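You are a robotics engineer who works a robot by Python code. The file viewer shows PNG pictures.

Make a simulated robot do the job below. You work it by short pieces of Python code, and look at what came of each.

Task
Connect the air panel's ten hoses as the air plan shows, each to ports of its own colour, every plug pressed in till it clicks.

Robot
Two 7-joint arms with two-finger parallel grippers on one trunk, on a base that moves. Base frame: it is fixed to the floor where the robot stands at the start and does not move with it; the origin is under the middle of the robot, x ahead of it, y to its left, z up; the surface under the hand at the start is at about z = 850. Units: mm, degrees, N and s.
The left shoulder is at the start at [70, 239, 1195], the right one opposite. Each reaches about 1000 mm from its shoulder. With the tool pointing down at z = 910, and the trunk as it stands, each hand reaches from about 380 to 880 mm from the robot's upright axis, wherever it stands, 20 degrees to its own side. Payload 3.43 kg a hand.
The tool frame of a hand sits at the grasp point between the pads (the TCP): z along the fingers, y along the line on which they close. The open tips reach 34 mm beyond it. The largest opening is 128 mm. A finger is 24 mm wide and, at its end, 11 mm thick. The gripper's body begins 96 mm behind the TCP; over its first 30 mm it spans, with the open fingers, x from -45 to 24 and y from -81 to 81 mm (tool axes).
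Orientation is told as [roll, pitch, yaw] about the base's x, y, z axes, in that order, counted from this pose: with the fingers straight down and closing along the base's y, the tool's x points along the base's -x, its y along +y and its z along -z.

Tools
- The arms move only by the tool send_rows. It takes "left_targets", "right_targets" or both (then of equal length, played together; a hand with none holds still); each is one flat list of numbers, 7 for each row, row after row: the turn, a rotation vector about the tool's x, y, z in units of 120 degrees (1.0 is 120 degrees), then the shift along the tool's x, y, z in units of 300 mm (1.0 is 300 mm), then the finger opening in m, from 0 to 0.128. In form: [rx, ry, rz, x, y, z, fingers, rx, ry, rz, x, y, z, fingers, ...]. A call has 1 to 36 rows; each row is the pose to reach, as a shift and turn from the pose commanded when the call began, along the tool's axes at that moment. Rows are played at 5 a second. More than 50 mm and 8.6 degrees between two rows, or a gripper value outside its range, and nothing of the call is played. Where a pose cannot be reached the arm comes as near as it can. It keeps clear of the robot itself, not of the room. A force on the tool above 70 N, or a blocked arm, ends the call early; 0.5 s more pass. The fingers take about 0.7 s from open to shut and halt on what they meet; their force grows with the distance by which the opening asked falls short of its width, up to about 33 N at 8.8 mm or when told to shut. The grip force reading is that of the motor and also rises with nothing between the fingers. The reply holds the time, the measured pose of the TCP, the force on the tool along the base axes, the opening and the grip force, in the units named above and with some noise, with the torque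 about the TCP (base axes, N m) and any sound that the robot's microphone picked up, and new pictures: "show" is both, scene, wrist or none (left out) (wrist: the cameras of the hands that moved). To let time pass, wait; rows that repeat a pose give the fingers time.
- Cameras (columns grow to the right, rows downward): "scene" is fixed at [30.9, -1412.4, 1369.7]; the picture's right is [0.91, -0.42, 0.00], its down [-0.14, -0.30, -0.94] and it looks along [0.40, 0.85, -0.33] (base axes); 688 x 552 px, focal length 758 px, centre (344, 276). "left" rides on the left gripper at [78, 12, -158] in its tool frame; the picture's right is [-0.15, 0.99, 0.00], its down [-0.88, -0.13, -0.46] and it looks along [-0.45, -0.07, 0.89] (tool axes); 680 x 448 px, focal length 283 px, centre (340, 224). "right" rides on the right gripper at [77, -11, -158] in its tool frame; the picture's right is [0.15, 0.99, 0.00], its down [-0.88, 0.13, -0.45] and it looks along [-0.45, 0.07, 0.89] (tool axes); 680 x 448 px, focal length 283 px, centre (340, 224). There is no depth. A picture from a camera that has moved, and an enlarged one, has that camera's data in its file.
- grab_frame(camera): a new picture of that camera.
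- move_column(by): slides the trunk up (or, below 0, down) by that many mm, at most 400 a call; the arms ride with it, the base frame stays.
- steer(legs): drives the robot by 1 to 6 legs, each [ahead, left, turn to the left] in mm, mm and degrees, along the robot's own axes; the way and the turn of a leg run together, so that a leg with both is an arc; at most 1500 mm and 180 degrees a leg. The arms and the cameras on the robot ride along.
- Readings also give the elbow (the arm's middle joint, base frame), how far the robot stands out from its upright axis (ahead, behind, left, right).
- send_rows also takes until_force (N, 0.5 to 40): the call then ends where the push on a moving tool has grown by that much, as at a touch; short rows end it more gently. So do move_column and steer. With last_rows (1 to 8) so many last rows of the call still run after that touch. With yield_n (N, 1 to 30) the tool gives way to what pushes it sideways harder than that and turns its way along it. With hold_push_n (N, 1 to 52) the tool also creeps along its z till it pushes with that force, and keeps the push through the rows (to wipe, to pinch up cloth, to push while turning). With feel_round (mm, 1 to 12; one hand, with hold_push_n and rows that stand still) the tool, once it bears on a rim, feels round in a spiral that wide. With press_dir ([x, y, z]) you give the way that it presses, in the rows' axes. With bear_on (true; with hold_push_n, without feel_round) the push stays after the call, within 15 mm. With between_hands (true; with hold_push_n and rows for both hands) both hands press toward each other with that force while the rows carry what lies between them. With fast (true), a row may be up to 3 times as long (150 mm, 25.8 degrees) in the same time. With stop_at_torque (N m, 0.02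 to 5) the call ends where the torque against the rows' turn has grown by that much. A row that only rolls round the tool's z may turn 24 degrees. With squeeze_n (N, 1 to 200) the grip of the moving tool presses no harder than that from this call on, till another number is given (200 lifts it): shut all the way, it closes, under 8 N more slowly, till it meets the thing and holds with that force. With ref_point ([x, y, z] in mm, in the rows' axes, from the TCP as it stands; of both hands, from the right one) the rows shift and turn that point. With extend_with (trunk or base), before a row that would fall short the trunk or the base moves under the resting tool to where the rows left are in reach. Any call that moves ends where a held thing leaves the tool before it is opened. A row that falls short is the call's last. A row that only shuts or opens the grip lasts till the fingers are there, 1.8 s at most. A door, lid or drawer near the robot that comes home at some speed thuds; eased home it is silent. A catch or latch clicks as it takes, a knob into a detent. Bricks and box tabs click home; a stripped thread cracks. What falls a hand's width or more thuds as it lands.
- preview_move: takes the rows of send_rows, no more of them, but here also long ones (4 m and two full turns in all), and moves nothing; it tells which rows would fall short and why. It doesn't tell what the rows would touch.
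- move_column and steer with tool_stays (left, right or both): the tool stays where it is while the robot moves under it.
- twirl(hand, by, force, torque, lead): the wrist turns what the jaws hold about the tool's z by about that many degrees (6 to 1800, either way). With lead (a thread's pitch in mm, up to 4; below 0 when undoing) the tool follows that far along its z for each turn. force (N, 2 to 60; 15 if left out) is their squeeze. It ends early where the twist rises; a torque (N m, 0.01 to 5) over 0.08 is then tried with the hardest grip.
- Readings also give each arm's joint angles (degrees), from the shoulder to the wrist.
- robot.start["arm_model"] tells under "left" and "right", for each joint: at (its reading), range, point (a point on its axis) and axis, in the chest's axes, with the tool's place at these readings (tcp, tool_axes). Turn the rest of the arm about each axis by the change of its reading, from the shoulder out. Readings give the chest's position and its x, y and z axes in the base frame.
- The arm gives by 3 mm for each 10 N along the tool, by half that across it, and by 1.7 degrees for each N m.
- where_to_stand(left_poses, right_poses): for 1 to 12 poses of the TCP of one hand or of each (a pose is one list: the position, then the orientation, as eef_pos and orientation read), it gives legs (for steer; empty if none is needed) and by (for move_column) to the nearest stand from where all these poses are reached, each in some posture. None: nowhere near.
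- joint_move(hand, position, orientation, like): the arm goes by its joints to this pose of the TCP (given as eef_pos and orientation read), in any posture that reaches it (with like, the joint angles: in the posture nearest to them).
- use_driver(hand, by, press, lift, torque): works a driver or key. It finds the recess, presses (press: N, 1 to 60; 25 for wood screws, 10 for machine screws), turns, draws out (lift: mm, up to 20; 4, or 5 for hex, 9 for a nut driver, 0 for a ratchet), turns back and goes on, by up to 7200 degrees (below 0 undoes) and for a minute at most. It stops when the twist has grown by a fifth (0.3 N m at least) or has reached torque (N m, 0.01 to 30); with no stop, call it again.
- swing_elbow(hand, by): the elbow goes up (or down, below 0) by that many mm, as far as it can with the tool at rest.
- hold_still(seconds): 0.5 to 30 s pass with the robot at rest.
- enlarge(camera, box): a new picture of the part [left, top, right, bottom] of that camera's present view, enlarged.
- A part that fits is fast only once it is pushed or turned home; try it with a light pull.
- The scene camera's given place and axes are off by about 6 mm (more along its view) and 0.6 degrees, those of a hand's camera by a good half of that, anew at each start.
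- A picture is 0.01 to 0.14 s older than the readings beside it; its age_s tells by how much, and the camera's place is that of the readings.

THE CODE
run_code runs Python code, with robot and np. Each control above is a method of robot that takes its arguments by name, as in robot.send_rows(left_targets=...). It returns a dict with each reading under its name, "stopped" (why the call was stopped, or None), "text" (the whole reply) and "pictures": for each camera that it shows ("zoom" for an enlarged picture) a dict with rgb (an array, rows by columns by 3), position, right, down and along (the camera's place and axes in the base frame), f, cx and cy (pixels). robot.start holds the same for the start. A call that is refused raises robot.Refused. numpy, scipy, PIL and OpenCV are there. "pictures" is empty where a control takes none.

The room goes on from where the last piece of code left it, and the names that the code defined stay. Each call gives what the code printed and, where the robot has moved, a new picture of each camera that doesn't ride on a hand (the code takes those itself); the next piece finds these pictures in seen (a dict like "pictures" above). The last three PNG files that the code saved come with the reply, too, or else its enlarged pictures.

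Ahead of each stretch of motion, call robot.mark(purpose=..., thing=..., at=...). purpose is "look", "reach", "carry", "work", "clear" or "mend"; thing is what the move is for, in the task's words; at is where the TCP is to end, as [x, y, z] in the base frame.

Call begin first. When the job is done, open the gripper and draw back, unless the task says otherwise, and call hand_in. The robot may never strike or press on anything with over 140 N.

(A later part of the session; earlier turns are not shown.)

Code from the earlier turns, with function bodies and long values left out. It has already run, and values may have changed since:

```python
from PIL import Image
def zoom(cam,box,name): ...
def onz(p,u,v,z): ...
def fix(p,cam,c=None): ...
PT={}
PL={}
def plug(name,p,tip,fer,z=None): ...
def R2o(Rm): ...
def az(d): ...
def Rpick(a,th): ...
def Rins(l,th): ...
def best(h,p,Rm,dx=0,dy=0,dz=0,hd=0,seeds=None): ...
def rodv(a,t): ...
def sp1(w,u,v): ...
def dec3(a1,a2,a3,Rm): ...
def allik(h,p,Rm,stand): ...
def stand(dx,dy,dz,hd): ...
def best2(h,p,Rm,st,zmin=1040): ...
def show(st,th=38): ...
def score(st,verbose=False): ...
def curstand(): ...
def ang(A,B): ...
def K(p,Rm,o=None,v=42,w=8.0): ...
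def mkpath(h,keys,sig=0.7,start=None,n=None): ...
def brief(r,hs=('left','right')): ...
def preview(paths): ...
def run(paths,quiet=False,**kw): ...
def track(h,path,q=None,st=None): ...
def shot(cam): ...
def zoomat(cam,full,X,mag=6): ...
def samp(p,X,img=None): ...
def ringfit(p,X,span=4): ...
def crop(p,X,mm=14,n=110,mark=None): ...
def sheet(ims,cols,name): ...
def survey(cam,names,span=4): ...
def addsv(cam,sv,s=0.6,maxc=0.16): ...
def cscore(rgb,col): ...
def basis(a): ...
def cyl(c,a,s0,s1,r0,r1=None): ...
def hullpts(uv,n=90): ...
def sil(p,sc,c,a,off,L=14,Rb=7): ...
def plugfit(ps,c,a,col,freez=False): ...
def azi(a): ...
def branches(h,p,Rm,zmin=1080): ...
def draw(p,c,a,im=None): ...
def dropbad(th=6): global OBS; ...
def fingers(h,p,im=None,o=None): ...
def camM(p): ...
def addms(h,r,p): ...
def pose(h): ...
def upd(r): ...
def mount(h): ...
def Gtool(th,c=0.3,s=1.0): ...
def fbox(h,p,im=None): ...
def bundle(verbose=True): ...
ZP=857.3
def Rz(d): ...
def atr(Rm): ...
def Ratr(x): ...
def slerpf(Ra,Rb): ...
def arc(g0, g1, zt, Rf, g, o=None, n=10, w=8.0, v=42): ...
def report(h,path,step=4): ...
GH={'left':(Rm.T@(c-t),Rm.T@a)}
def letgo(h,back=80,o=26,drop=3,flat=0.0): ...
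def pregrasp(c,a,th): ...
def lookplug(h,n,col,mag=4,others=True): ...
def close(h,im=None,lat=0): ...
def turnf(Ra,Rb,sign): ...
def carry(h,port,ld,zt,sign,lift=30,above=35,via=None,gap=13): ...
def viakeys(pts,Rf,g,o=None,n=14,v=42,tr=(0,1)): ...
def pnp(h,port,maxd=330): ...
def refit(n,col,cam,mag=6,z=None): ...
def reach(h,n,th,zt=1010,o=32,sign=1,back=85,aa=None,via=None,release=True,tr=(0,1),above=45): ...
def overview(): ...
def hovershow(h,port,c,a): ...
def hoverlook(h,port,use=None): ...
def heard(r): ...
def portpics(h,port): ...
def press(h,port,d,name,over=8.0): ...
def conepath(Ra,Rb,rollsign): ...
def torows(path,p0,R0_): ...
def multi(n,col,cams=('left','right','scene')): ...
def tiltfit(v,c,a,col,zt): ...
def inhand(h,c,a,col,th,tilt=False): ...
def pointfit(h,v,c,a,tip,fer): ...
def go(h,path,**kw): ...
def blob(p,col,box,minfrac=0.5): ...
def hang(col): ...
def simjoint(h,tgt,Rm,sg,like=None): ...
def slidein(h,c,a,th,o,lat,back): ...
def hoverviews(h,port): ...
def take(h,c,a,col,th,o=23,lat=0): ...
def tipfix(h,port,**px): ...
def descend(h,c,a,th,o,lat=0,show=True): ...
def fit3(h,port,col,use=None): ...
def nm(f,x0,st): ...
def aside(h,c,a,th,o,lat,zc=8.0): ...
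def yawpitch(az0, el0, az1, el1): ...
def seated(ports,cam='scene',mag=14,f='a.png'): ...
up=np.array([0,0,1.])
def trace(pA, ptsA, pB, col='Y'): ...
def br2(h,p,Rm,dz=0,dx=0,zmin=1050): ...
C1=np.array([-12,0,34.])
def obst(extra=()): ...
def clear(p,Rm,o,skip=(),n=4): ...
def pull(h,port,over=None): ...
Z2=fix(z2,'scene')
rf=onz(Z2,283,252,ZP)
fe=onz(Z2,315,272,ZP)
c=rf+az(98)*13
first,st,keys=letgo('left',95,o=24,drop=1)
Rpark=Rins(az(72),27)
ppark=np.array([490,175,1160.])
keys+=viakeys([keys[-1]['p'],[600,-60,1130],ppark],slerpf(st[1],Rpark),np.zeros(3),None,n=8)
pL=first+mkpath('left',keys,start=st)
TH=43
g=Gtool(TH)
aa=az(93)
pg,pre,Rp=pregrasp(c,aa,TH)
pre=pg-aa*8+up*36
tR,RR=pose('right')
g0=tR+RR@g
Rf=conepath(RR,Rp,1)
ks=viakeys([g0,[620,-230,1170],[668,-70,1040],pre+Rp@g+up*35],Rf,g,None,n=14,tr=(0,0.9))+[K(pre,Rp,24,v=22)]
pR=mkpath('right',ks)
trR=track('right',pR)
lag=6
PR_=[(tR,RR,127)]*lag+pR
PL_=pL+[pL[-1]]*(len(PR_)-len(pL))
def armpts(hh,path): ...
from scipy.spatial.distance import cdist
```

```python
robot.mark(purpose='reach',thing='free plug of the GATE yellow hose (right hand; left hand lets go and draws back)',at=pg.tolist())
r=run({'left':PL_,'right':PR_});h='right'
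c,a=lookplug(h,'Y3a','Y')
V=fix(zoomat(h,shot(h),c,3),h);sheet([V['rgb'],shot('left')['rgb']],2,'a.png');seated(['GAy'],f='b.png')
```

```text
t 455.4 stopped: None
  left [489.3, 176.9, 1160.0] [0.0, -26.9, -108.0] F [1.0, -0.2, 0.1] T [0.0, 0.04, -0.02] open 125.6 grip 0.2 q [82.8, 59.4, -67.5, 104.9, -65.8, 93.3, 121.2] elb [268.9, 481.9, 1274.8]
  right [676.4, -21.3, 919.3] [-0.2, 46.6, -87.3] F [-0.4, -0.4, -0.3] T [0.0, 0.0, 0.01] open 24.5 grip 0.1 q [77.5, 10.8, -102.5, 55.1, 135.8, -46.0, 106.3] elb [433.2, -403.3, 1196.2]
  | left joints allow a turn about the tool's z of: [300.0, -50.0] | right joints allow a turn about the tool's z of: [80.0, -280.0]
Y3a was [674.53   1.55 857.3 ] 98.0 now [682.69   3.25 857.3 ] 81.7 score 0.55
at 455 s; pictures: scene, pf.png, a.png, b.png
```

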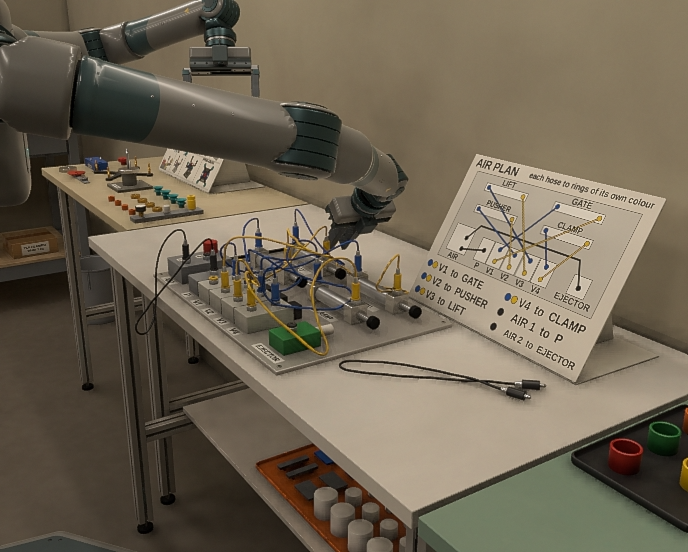

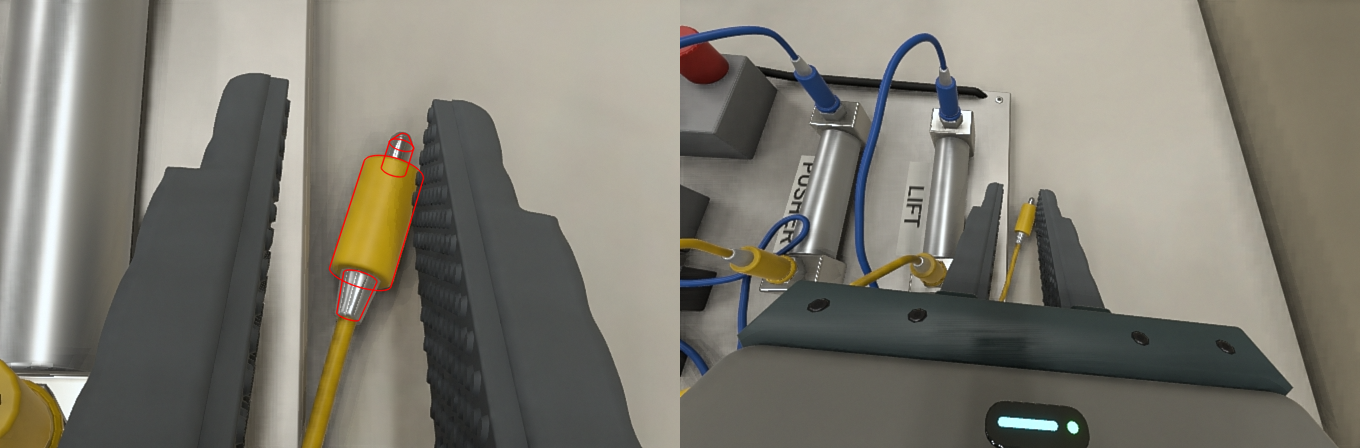

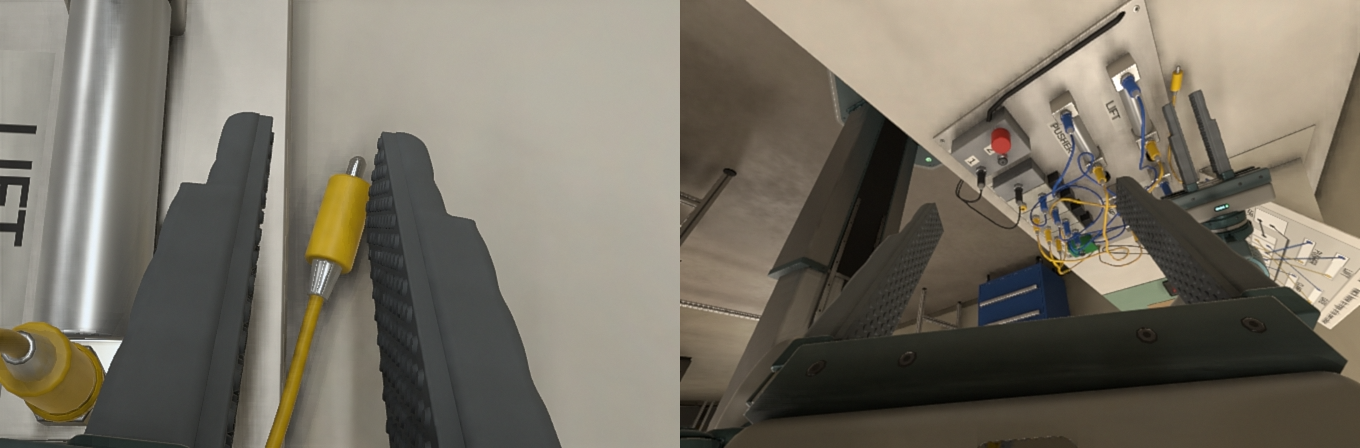

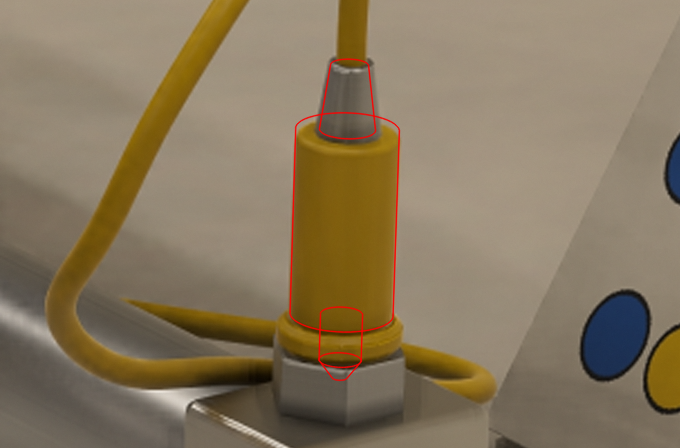

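```python
edge=onz(V,287,215,857);aa=az(86);Y=Rpick(aa,TH)[:,1];print('edge lateral',Y@(edge-c))
TH=44;cg=c-aa*3
for lat in (0,14): print(clear(cg+Y*lat-Rpick(aa,TH)@Gtool(TH)+up*(9 if lat==0 else 0),Rpick(aa,TH),22,n=3))
robot.mark(purpose='reach',thing='free plug of the GATE yellow hose',at=(cg+Y*12-Rpick(aa,TH)@Gtool(TH)).tolist())
c2=aside(h,cg,aa,TH,22,15,zc=9.5)
PL['Y3a']=(c2+aa*3,a);c,a=lookplug(h,'Y3a','Y')
t,Rm=pose(h);print('in tool',Rm.T@(c-t),Rm.T@a,'edge lateral',Y@(edge-c))
```

```text
edge lateral -15.447909376721833
[(np.float64(16.3), 'LIy', 'fing'), (np.float64(28.0), 'GAb', 'back'), (np.float64(56.6), 'PUy', 'body')]
[(np.float64(21.5), 'GAb', 'back'), (np.float64(22.5), 'LIy', 'body'), (np.float64(66.3), 'CLb', 'body')]
aside [15.34 -0.85  8.96] [-0.6, 0.1, 0.5] C1 z 859.8
Y3a was [693.51   2.49 857.3 ] 81.7 now [693.84   1.69 857.3 ] 70.7 score 0.54
in tool [-11.88  -4.12  37.76] [0.66 0.27 0.7 ] edge lateral -26.684376473695107
at 458 s; pictures: scene, pf.png
```

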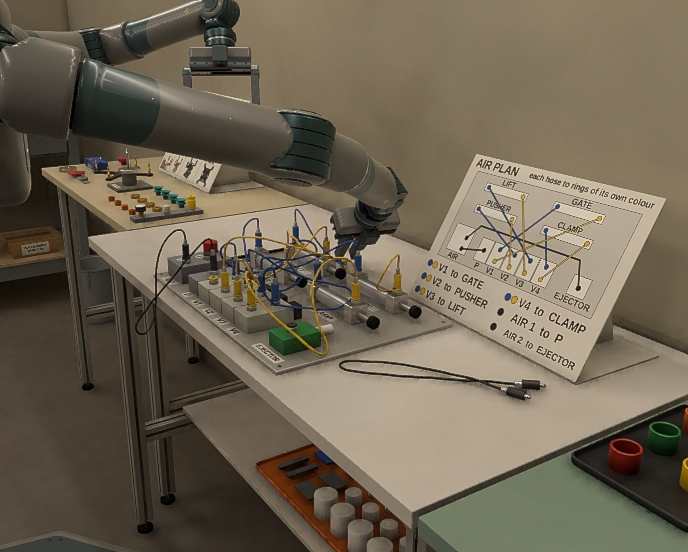

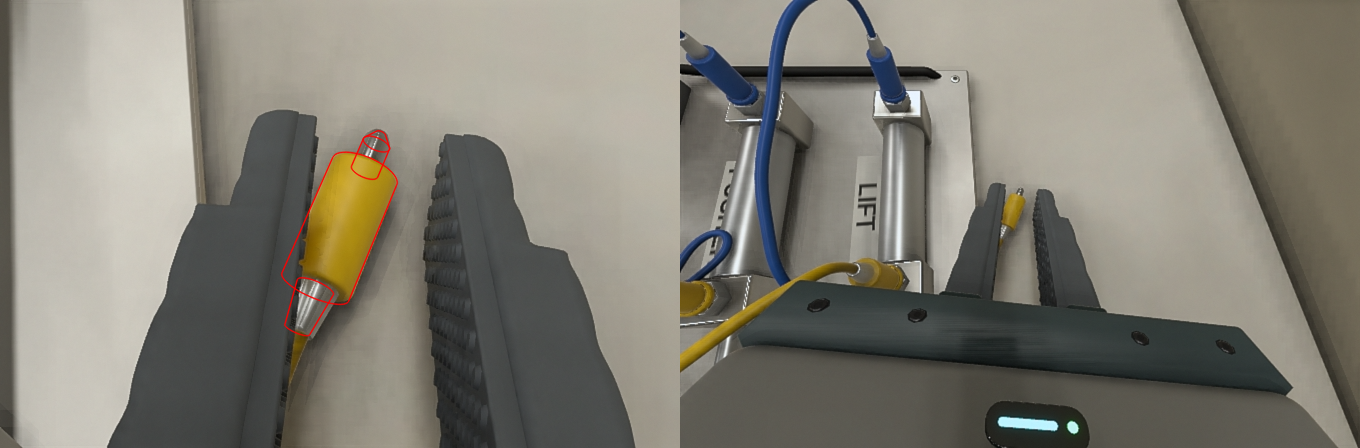

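```python
aa=az(76);Rp=Rpick(aa,TH);Y=Rp[:,1];pg=c-aa*3-Rp@Gtool(TH)
print(clear(pg,Rp,21,n=3))
t,Rm=pose(h)
if clear(pg,Rp,21)[0][0]>5:
    path=[(pg+up*9+Y*1.5,slerpf(Rm,Rp)(0.6),21),(pg+up*7+Y*0.3,Rp,21)]+[(pg+up*z+Y*0.3,Rp,21) for z in np.arange(4.5,-5.1,-1.5)]
    r=go(h,path,until_force=3,quiet=True);t,Rm=pose(h);print(r['stopped'],t-pg,r[h+'_force'],'C1 z',(t+Rm@C1)[2])
    im=inhand(h,c,a,'Y',TH);Image.fromarray(im).save('pf.png')
```

```text
[(np.float64(16.1), 'LIy', 'body'), (np.float64(23.8), 'GAb', 'back'), (np.float64(46.0), 'PUy', 'body')]
stopped in row 9 (right hand): the force on the tool changed by as much as was asked; the commanded pose now lies on the row's line, as far along as the tool got [-0.51 -0.19 -1.27] [0.0, -0.5, 0.9] C1 z 849.4134182048759
tilt fit -2.4 0.65 flat score 0.71
in tool [-3.14 -1.05 33.43] [0.7  0.07 0.71]
at 460 s; pictures: scene, pf.png
```

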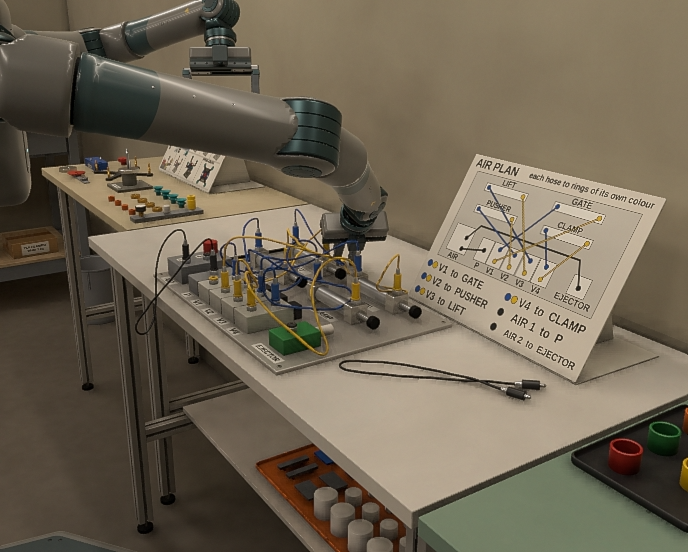

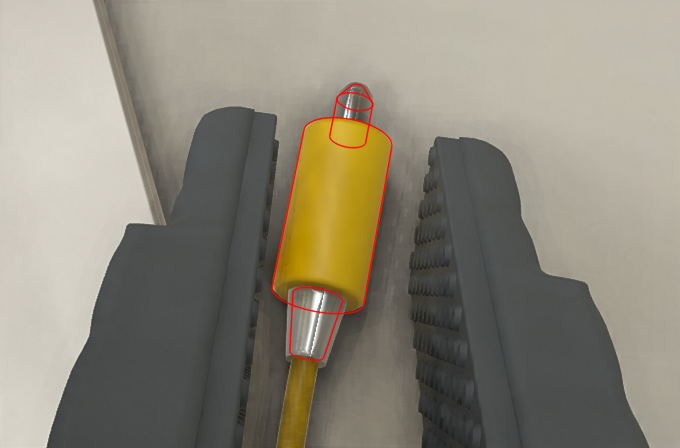

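```python
t,Rm=pose(h);p1=t+aa*1.2-Y*1.0+up*0.3
r=run({h:[(p1,Rm,20),(p1,Rm,0),(p1,Rm,0)]},quiet=True);print('closed',r[h+'_opening'],r[h+'_grip_force'],r[h+'_force'])
im=inhand(h,c,a,'Y',TH);Image.fromarray(im).save('pg.png');g,at=GH[h];g[1]=0.35
t,Rm=pose(h);c=t+Rm@g;th=np.degrees(np.arctan2(at[0],at[2]));Ri=Rins(az(-39),th);hov=PT['V1y']+[0,0,36]
a0=azi(Rm@at);Rf=lambda u:Rpick(az(a0+(-39-a0)*u),th+90*u)
ks=[K(t+up*35,Rm,0,v=22)]+viakeys([c+up*35,[692,-10,1020],[660,-45,1160],[530,-85,1150],[410,-102,1050],hov+up*40],Rf,g,n=20,tr=(0.08,0.85))+[K(hov-Ri@g,Ri,0,v=20)]
path=mkpath(h,ks);report(h,path)
print([clear(p,R_,12.5,n=1)[0][0] for p,R_,o in path])
print([int(cdist(a_,b_).min()) for a_,b_ in zip(armpts('left',[(*pose('left'),126)]*len(path)),armpts('right',path))])
print([np.round(x[0][4:]).astype(int).tolist() for x in track(h,path)][::2])
```

```text
closed 12.3 32.8 [-0.3, -1.2, 2.6]
tilt fit -35.7 0.4 flat score 0.31
in tool [-1.16  0.18 35.46] [ 0.7  -0.    0.72]
rows 28 max err 468.6 min margin 1 min elbow z 1192 end q [ 108.    1. -146.   89.  163.  -56.  171.]
right hand would fall short: row 9, 10, 11, 12, 13, 14, 15, 16, 17, 18, 19, 20, 21, 22, 23, 24, 25, 26, 27, 28 (row 9: joint 3, 7 at its end (1 is at the shoulder); short by 21.0 mm and 6.0 degrees; another posture of the arm reaches the last pose; with extend_with the robot looks for a place from which the rows are in reach)
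[np.float64(19.5), np.float64(21.9), np.float64(33.4), np.float64(54.0), np.float64(74.5), np.float64(90.2), np.float64(111.0), np.float64(137.0), np.float64(165.5), np.float64(191.6), np.float64(210.4), np.float64(219.2), np.float64(221.3), np.float64(219.3), np.float64(217.4), np.float64(214.4), np.float64(207.0), np.float64(198.3), np.float64(187.0), np.float64(172.8), np.float64(148.0), np.float64(121.6), np.float64(90.1), np.float64(56.6), np.float64(33.2), np.float64(21.6), np.float64(16.3), np.float64(15.3)]
[301, 296, 281, 262, 241, 223, 212, 210, 197, 186, 183, 182, 183, 186, 192, 200, 210, 222, 238, 255, 261, 267, 268, 269, 273, 278, 281, 282]
[[126, -28, 128], [117, -30, 140], [109, -29, 167], [140, -24, 171], [160, -36, 171], [163, -53, 171], [163, -67, 171], [163, -75, 171], [163, -81, 171], [163, -84, 171], [163, -81, 171], [163, -72, 171], [163, -60, 171], [163, -56, 171]]
at 461 s; pictures: scene, pg.png
```

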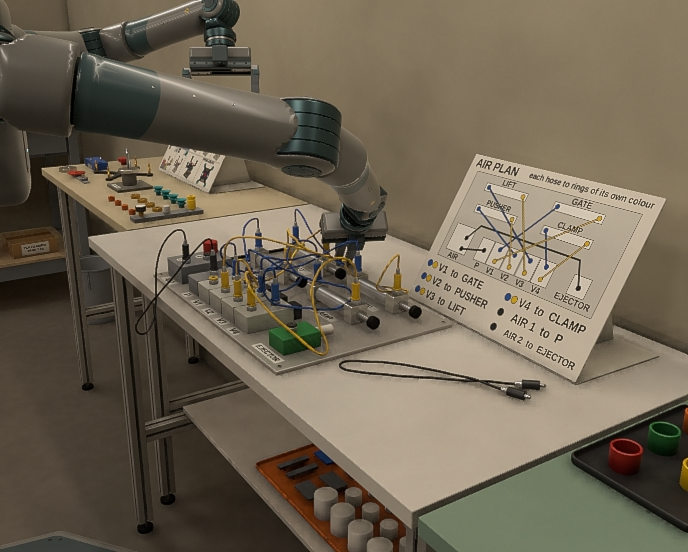

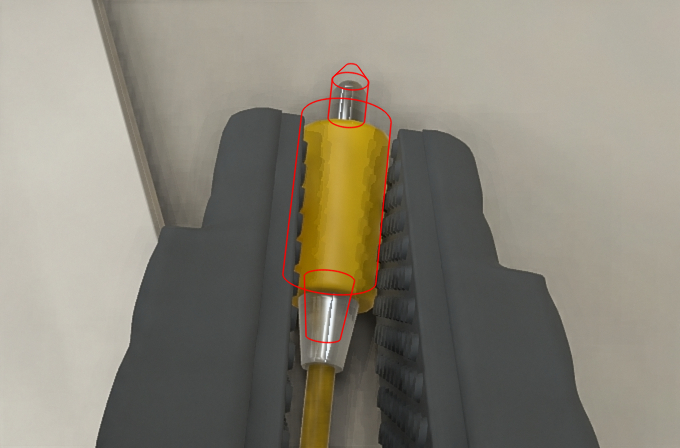

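```python
g=np.array([-4.0,0.35,32.6]);at=np.array([0.7,0,0.714]);at/=np.linalg.norm(at);GH[h]=(g,at);c=t+Rm@g
v=fix(zoomat(h,shot(h),c,5),h);t,Rm=pose(h);Image.fromarray(draw(v,t+Rm@g,Rm@at)).save('pg.png')
th=np.degrees(np.arctan2(at[0],at[2]));Ri=Rins(az(-39),th);Rf=conepath(Rm,Ri,-1)
ks=[K(t+up*35,Rm,0,v=22)]+viakeys([c+up*35,[688,-10,1020],[645,-45,1160],[525,-85,1150],[410,-102,1050],hov+up*40],Rf,g,n=20,tr=(0.1,0.9))+[K(hov-Ri@g,Ri,0,v=20)]
path=mkpath(h,ks);report(h,path)
print([clear(p,R_,12.5,n=1)[0][0] for p,R_,o in path])
print([int(cdist(a_,b_).min()) for a_,b_ in zip(armpts('left',[(*pose('left'),126)]*len(path)),armpts('right',path))])
for (p,R_,o),x in list(zip(path,track(h,path)))[::3]: print(np.round(p+R_@g),np.round(atr(R_)),np.round(x[0]),'cam',np.round(p+R_@[78,-12,-158]),'ends',np.round(p+R_@[0,81,-110]),np.round(p+R_@[0,-81,-110]))
```

```text
rows 38 max err 0.0 min margin 26 min elbow z 1118 end q [ 62.  28. -76.  99. 108. -81. -76.]
every row is in reach
[np.float64(19.5), np.float64(22.1), np.float64(33.9), np.float64(51.6), np.float64(66.5), np.float64(75.4), np.float64(83.9), np.float64(94.9), np.float64(108.6), np.float64(124.7), np.float64(142.4), np.float64(160.1), np.float64(176.7), np.float64(190.3), np.float64(200.0), np.float64(204.8), np.float64(206.4), np.float64(206.4), np.float64(206.3), np.float64(207.0), np.float64(202.4), np.float64(198.9), np.float64(196.1), np.float64(192.9), np.float64(188.2), np.float64(182.2), np.float64(175.1), np.float64(161.8), np.float64(146.1), np.float64(130.5), np.float64(115.5), np.float64(101.0), np.float64(81.8), np.float64(53.2), np.float64(30.5), np.float64(19.6), np.float64(14.7), np.float64(14.0)]
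[301, 296, 283, 276, 280, 287, 286, 281, 274, 269, 264, 261, 259, 259, 259, 258, 257, 255, 253, 251, 250, 250, 251, 252, 253, 256, 259, 263, 268, 274, 280, 282, 272, 270, 274, 279, 283, 283]
[693.   3. 864.] [76. 46.  0.] [  77.   11. -108.   61.  126.  -28.  128.] cam [ 663.  -71. 1056.] ends [ 748. -113.  966.] [591. -74. 967.]
[692.  -2. 949.] [77. 46. -1.] [  82.   15. -101.   70.  115.  -34.  139.] cam [ 660.  -76. 1140.] ends [ 748. -115. 1053.] [ 590.  -81. 1050.]
[ 689.   -8. 1008.] [ 83.  46. -18.] [ 80.  17. -88.  69. 111. -48. 119.] cam [ 641.  -88. 1194.] ends [ 753.  -99. 1128.] [ 596. -115. 1092.]
[ 682.  -17. 1066.] [ 90.  46. -37.] [ 80.  16. -77.  68. 109. -62.  96.] cam [ 622. -112. 1241.] ends [ 743.  -83. 1203.] [ 614. -151. 1133.]
[ 667.  -30. 1126.] [ 96.  45. -56.] [ 82.  16. -69.  67. 109. -73.  74.] cam [ 605. -148. 1285.] ends [ 715.  -78. 1275.] [ 635. -181. 1180.]
[ 646.  -44. 1157.] [103.  45. -74.] [ 82.  16. -64.  67. 110. -81.  52.] cam [ 595. -187. 1298.] ends [ 674.  -85. 1313.] [ 656. -201. 1203.]
[ 606.  -61. 1158.] [110.  45. -93.] [ 80.  19. -62.  73. 111. -85.  31.] cam [ 579. -227. 1281.] ends [ 613. -106. 1316.] [ 660. -210. 1201.]
[ 550.  -79. 1153.] [ 116.   45. -112.] [ 78.  23. -62.  83. 114. -87.  13.] cam [ 559. -258. 1258.] ends [ 542. -137. 1306.] [ 643. -206. 1199.]
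[ 502.  -89. 1141.] [ 123.   45. -130.] [ 76.  25. -62.  90. 116. -88.  -7.] cam [ 553. -269. 1232.] ends [ 488. -169. 1283.] [ 623. -185. 1196.]
[ 458.  -96. 1109.] [ 130.   45. -149.] [ 73.  26. -64.  95. 116. -89. -30.] cam [ 555. -262. 1190.] ends [ 451. -198. 1237.] [ 595. -155. 1178.]
[ 422. -101. 1066.] [ 136.   45. -167.] [ 70.  27. -67.  98. 115. -88. -53.] cam [ 557. -238. 1144.] ends [ 432. -221. 1177.] [ 559. -124. 1152.]
[ 387. -103. 1001.] [ 141.   44. -180.] [ 66.  27. -72. 101. 112. -85. -71.] cam [ 544. -214. 1079.] ends [ 416. -230. 1100.] [ 519. -105. 1099.]
[ 378. -103.  939.] [ 141.   44. -180.] [ 62.  28. -76. 100. 108. -81. -75.] cam [ 535. -214. 1018.] ends [ 407. -230. 1038.] [ 509. -105. 1038.]
at 461 s; pictures: scene, pg.png
```

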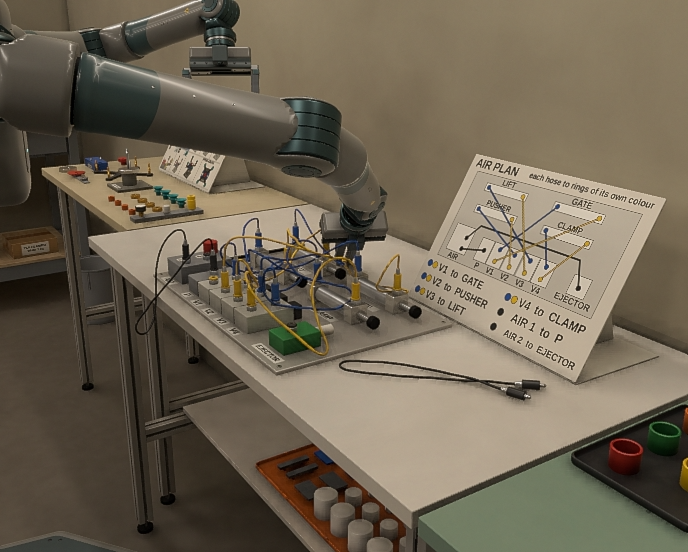

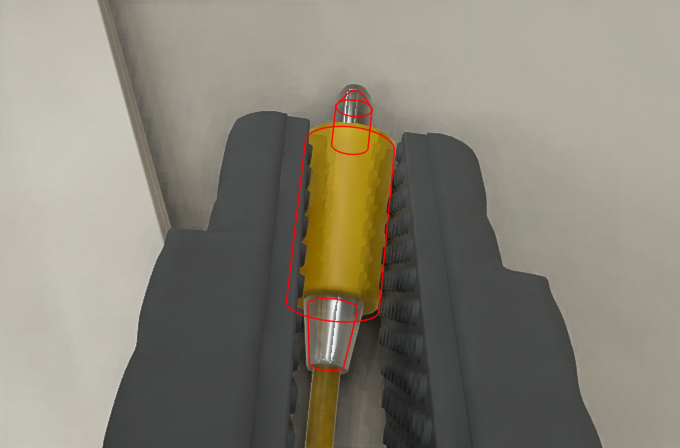

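```python
g=g+at*0.6;GH[h]=(g,at)
ks=[K(t+up*35,Rm,0,v=22)]+viakeys([c+up*35,[688,-10,1020],[645,-45,1160],[525,-85,1150],[410,-102,1050],hov+up*40],Rf,g,n=20,tr=(0.1,0.9))+[K(hov-Ri@g,Ri,0,v=20)]
path=mkpath(h,ks,n=36);mx=max(ang(p[1],q[1]) for p,q in zip(path,path[1:]));print(mx)
if mx>8.5: path=mkpath(h,ks)
robot.mark(purpose='carry',thing='yellow GATE hose plug to V1 yellow port',at=path[-1][0].tolist())
r=go(h,path)
d=hoverlook(h,'V1y');z2=zoom('scene',[190,190,420,340],'b.png')
```

```text
8.416793645634968
t 468.5 stopped: None
  right [396.8, -119.0, 956.1] [0.1, -44.1, 140.6] F [-0.5, -0.3, -1.0] T [0.02, 0.04, 0.02] open 12.4 grip 33.1 q [62.7, 28.5, -77.2, 101.0, 108.4, -80.0, -74.3] elb [368.0, -527.8, 1117.6]
  | right joints allow a turn about the tool's z of: [280.0, -100.0]
 ring right 0.428 [ 0.69  0.57 -0.38] BAD
 ring scene 0.009 [-0.14  0.01 -0.07] ok
 ring left 0.121 [ 0.19 -1.37  1.49] BAD
 depth scene -0.25 score 0.19 -0.07
 depth left -0.75 score 0.27 -0.03
lambda -0.5 port - tip [ -0.98   0.25 -10.92] axis [ 0.01 -0.   -1.  ]
at 468 s; pictures: scene, pf.png, b.png
```

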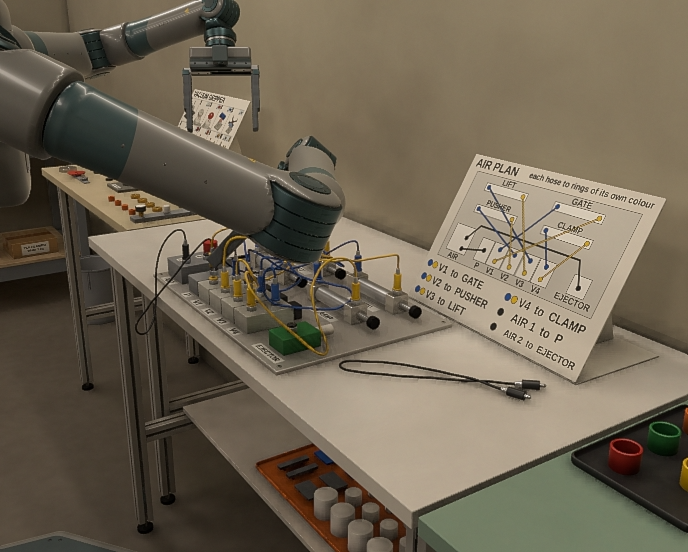

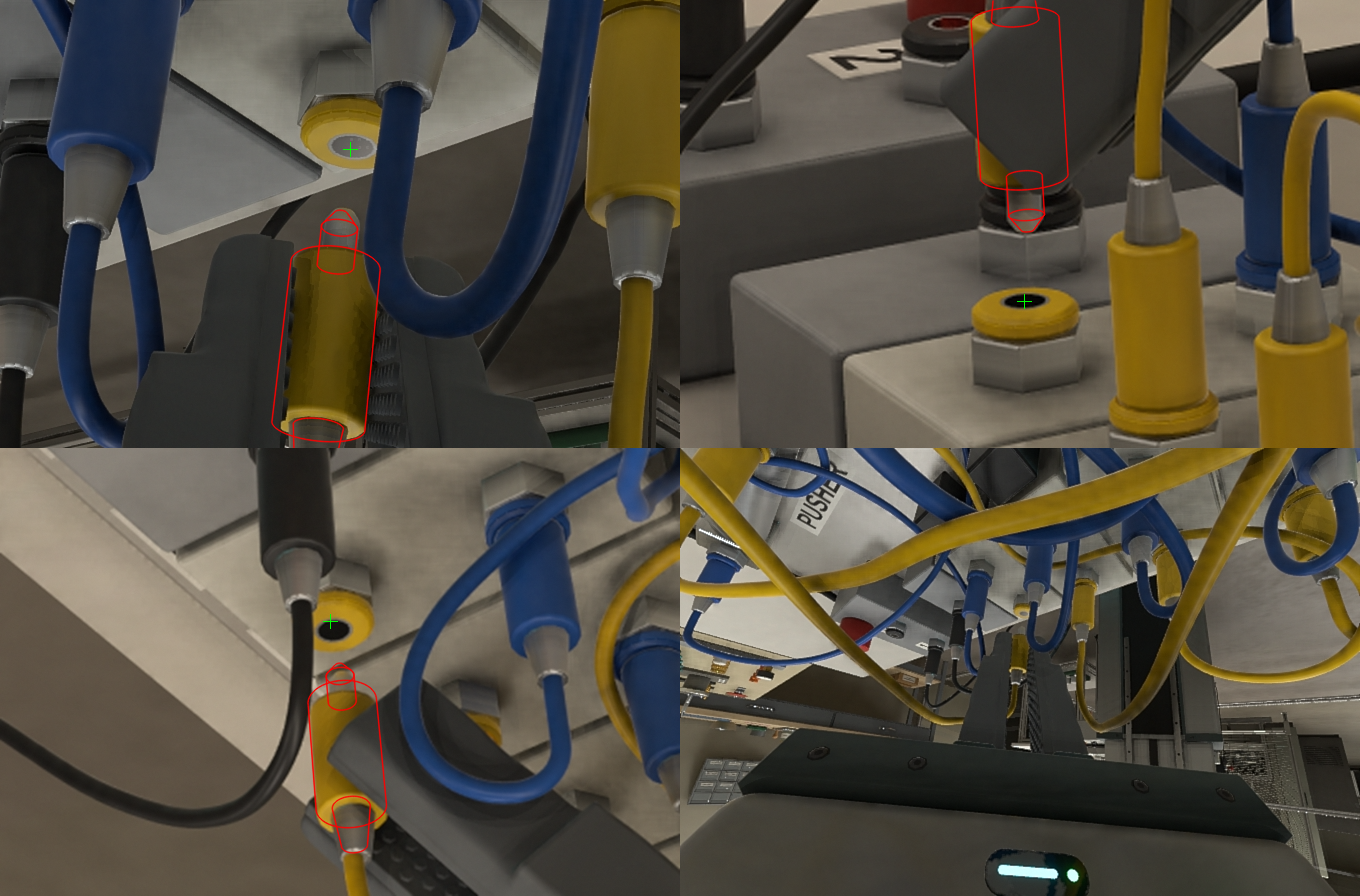

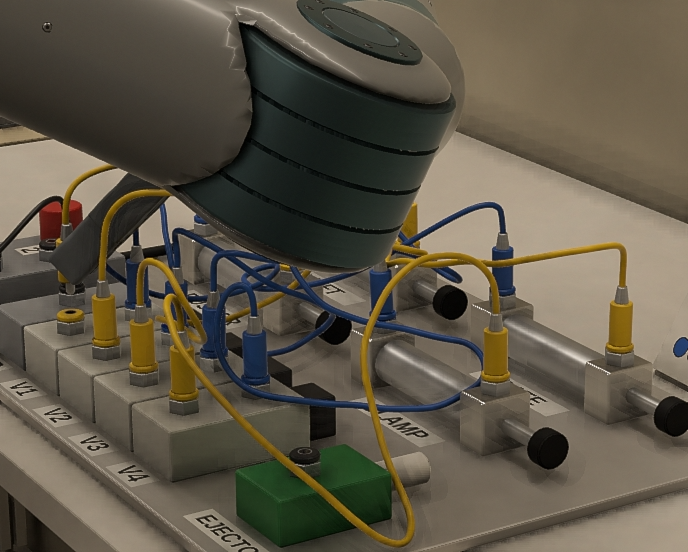

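```python
t,Rm=pose(h)
ok=press(h,'V1y',d+Rm[:,1]*0.35,'yellow GATE hose plug into V1 yellow port',over=9);print(ok)
seated(['V1y','GAy'],f='a.png')
z2=zoom('scene',[330,345,560,415],'b.png')
```

```text
press: stopped None sank 21.4 of 20.4 F [-2.0, -1.0, 19.7] ['heard: snap']
pull: F [-1.1, 0.3, -5.1] rose -0.1 []
True
at 472 s; pictures: scene, pf.png, a.png, b.png
```

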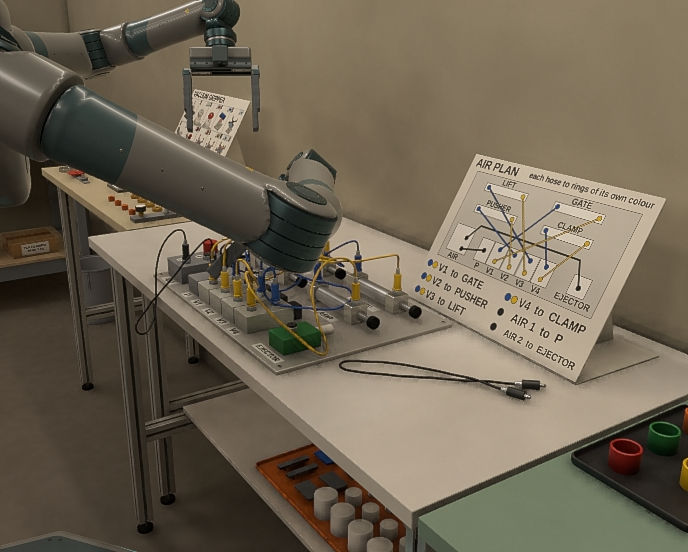

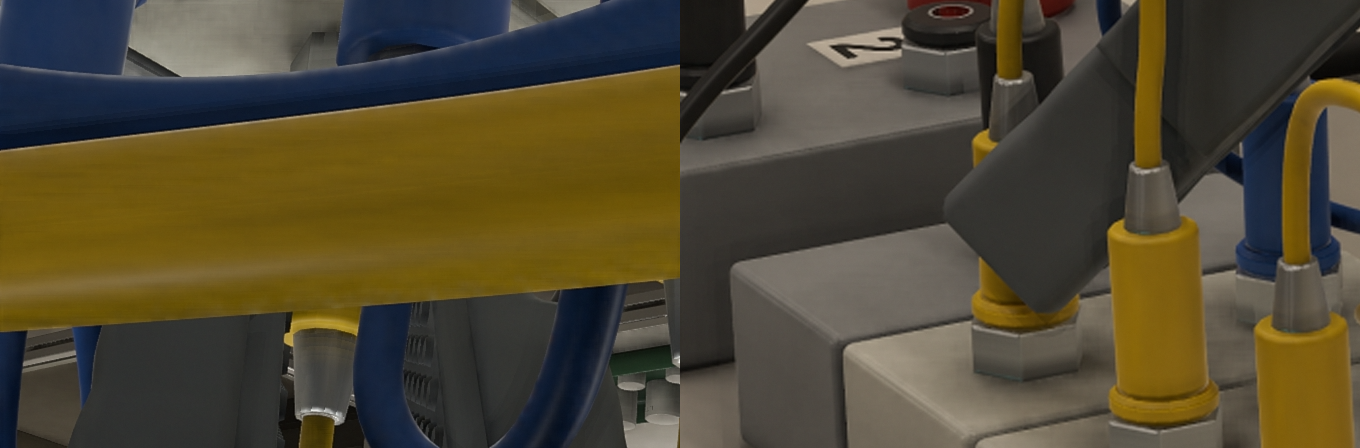

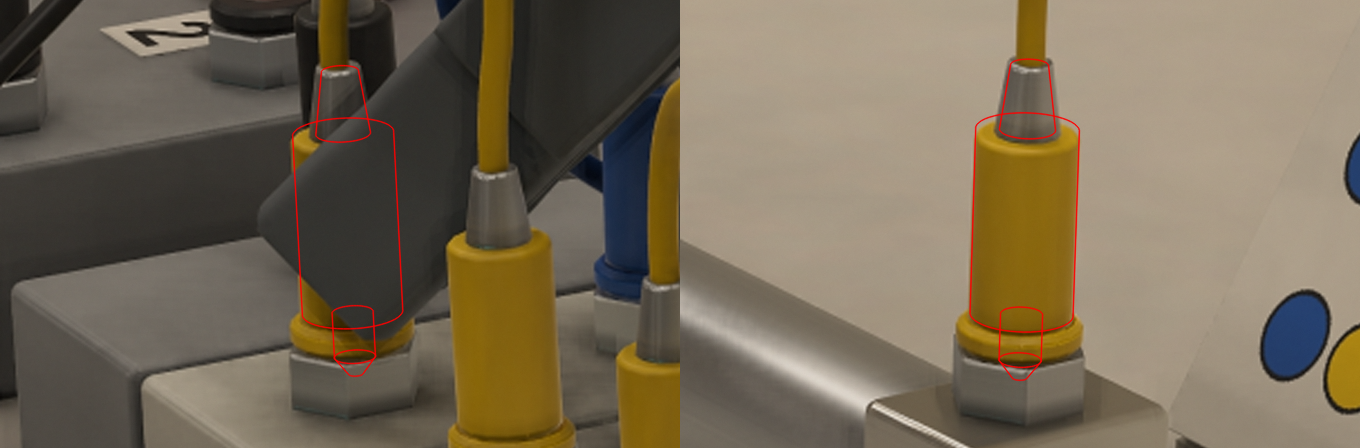

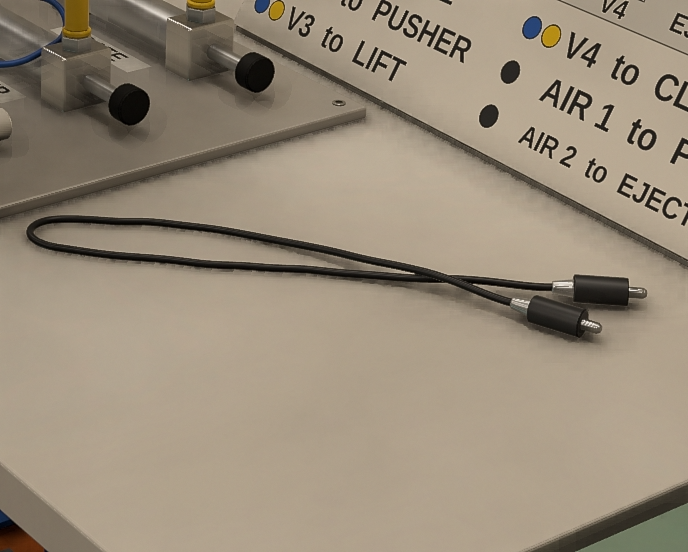

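```python
Z2=fix(z2,'scene');plug('K2b',Z2,(601,328),(512,303));plug('K2a',Z2,(647,292),(552,287))
pts=[(552,287),(450,281),(300,270),(150,258),(60,247),(30,233),(50,220),(130,221),(250,235),(350,256),(440,277),(512,303)]
X=np.array([onz(Z2,*uv,852.5) for uv in pts]);print('hose length',np.linalg.norm(np.diff(X,axis=0),axis=1).sum())
TH=38
first,st,keys=letgo(h,110,o=19,drop=2);g=Gtool(TH);g0=keys[-1]['p']+st[1]@g
c,a=PL['K2b'];pg,pre,Rp=pregrasp(c,a,TH);g1=pre+Rp@g+up*45-a*15
ks=keys+viakeys([g0,[510,-290,1060],[590,-500,1030],g1],slerpf(st[1],Rp),g,26,n=16)+[K(pre,Rp,26,v=25)]
path=first+mkpath(h,ks,start=st);report(h,path)
for (p,R_,o) in path[::2]: print(np.round(p+R_@g),np.round(atr(R_)),'cam',np.round(p+R_@[78,-12,-158]),clear(p,R_,o,n=1,skip=('V1y',)))
```

```text
K2b [ 664.18 -640.54  857.3 ] az -58.5 len 44.5
K2a [ 699.77 -627.8   857.3 ] az -30.9 len 45.5
hose length 534.0955895136634
rows 23 max err 0.0 min margin 21 min elbow z 1106 end q [  73.   48. -102.   90.   28.  -86.  -63.]
every row is in reach
[ 378. -103.  915.] [141.  44. 180.] cam [ 534. -215.  991.] [(np.float64(4.1), 'V2y', 'fing')]
[ 389. -112.  930.] [141.  44. 180.] cam [ 545. -224. 1006.] [(np.float64(6.5), 'V1b', 'tip')]
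[ 418. -136.  968.] [141.  44. 180.] cam [ 574. -248. 1045.] [(np.float64(16.5), 'V2b', 'tip')]
[ 453. -179. 1013.] [ 141.   38. -179.] cam [ 601. -287. 1110.] [(np.float64(63.5), 'V3b', 'tip')]
[ 487. -244. 1048.] [ 143.   25. -174.] cam [ 614. -336. 1184.] [(np.float64(109.3), 'V4b', 'tip')]
[ 522. -319. 1058.] [ 156.   10. -158.] cam [ 619. -385. 1229.] [(np.float64(112.9), 'CLy', 'tip')]
[ 552. -400. 1050.] [-89.   7. -40.] cam [ 616. -434. 1244.] [(np.float64(126.4), 'CLy', 'tip')]
[ 582. -480. 1034.] [-63.  20. -11.] cam [ 611. -476. 1239.] [(np.float64(176.2), 'CLy', 'tip')]
[ 613. -548. 1001.] [-59.  35.  -4.] cam [ 608. -505. 1204.] [(np.float64(181.9), 'CLy', 'body')]
[ 641. -601.  949.] [-58.  48.  -1.] cam [ 609. -524. 1138.] [(np.float64(160.4), 'CLy', 'back')]
[ 655. -626.  901.] [-59.  52.  -0.] cam [ 615. -537. 1083.] [(np.float64(126.4), 'CLy', 'back')]
[ 658. -630.  885.] [-59.  52.   0.] cam [ 618. -541. 1068.] [(np.float64(119.3), 'CLy', 'back')]
at 472 s; pictures: scene
```

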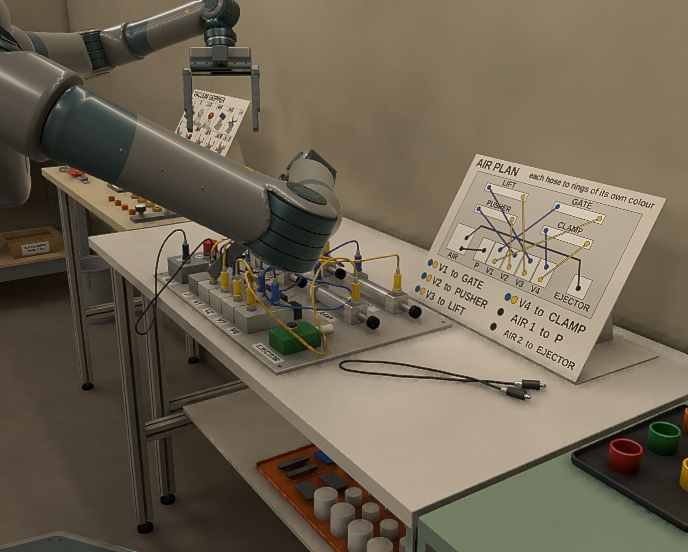

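```python
robot.mark(purpose='reach',thing='last black hose plug',at=pg.tolist())
r=go(h,path)
c,a=lookplug(h,'K2b','K')
seated(['V1y'],f='a.png');zl=zoom('left',[300,140,470,290],'b.png')
```

```text
t 477.5 stopped: None
  right [647.5, -612.0, 912.2] [-0.2, 52.0, 121.6] F [-0.1, 0.4, 0.0] T [-0.03, -0.01, 0.01] open 25.7 grip 0.1 q [73.3, 48.8, -101.4, 91.5, 27.4, -86.4, -62.7] elb [310.7, -651.6, 1198.0]
  | right joints allow a turn about the tool's z of: [330.0, -130.0]
K2b was [ 664.18 -640.54  857.3 ] -58.5 now [ 666.11 -637.78  857.3 ] -61.1 score 0.54
at 477 s; pictures: scene, pf.png, a.png, b.png
```

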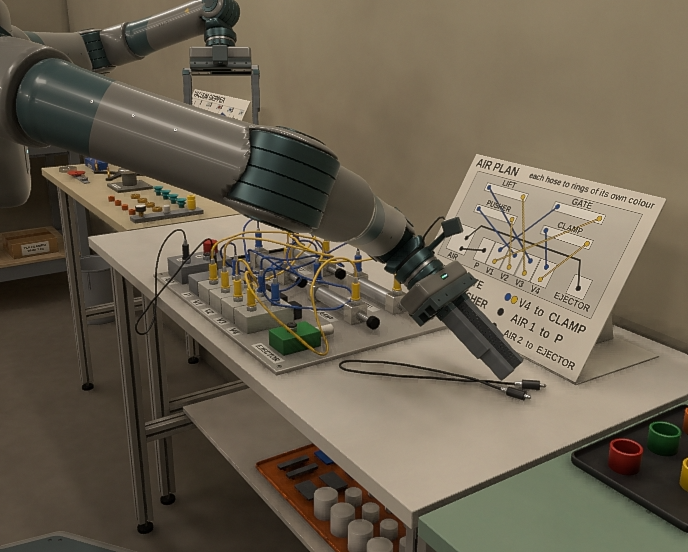

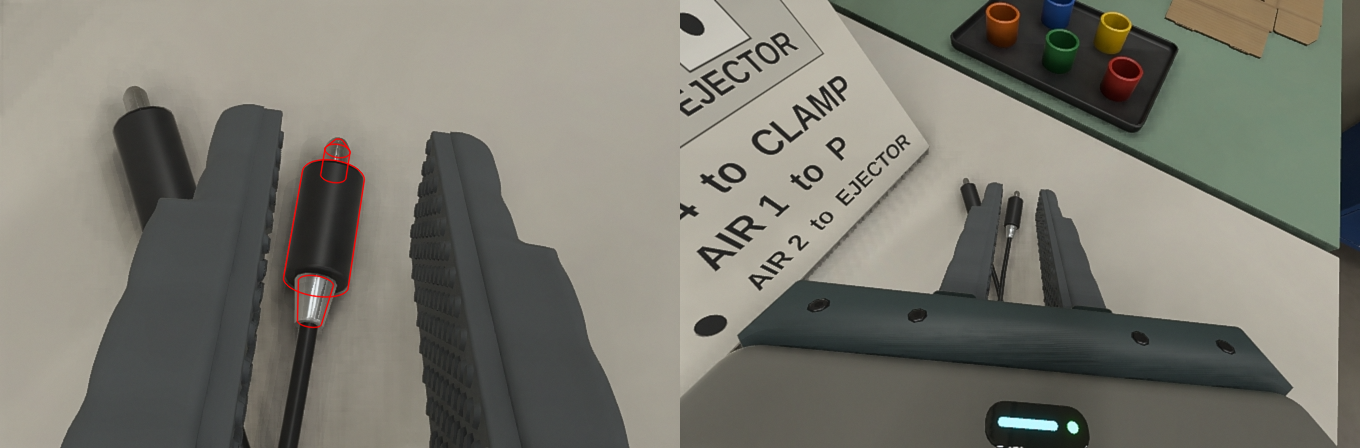

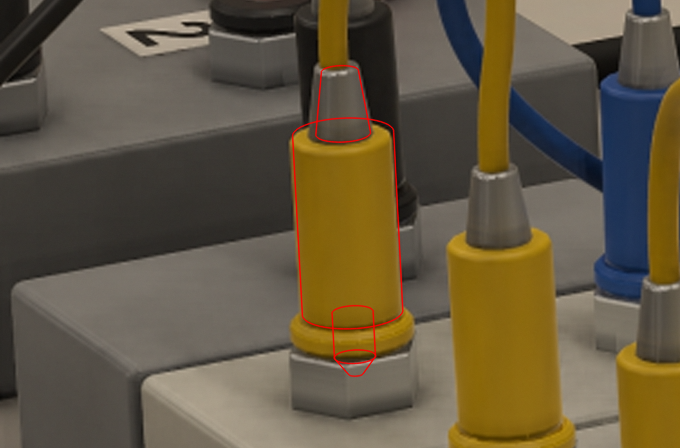

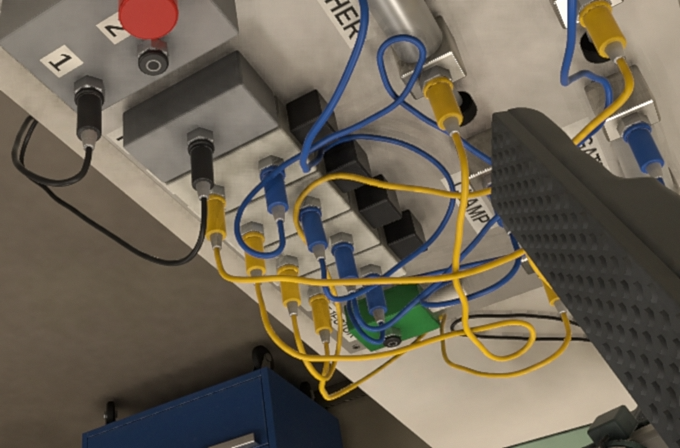

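```python
descend(h,c-a*0.5,a,TH,21,lat=1);im=inhand(h,c,a,'K',TH);g,at=GH[h];g[1]=0.35;close(h,im,lat=-1);print(GH[h],Gtool(TH))
zs=zoom('scene',[235,245,375,365],'a.png');ZS=fix(zs,'scene')
zl=zoom('left',[365,215,455,285],'b.png');ZL=fix(zl,'left')
```

```text
down: stopped [ 1.5   0.2  -0.65] F [-0.6, 0.0, 0.0] C1 z 849.1
tilt fit -0.0 0.44 flat score 0.46
in tool [-5.26  0.63 31.66] [ 0.62 -0.01  0.79]
closed 12.4 33.1 [-0.4, 0.6, 1.7]
(array([-5.26,  0.35, 31.66]), array([0.62, 0.  , 0.79])) [-6.22  0.   30.76]
at 481 s; pictures: scene, pf.png, a.png, b.png
```

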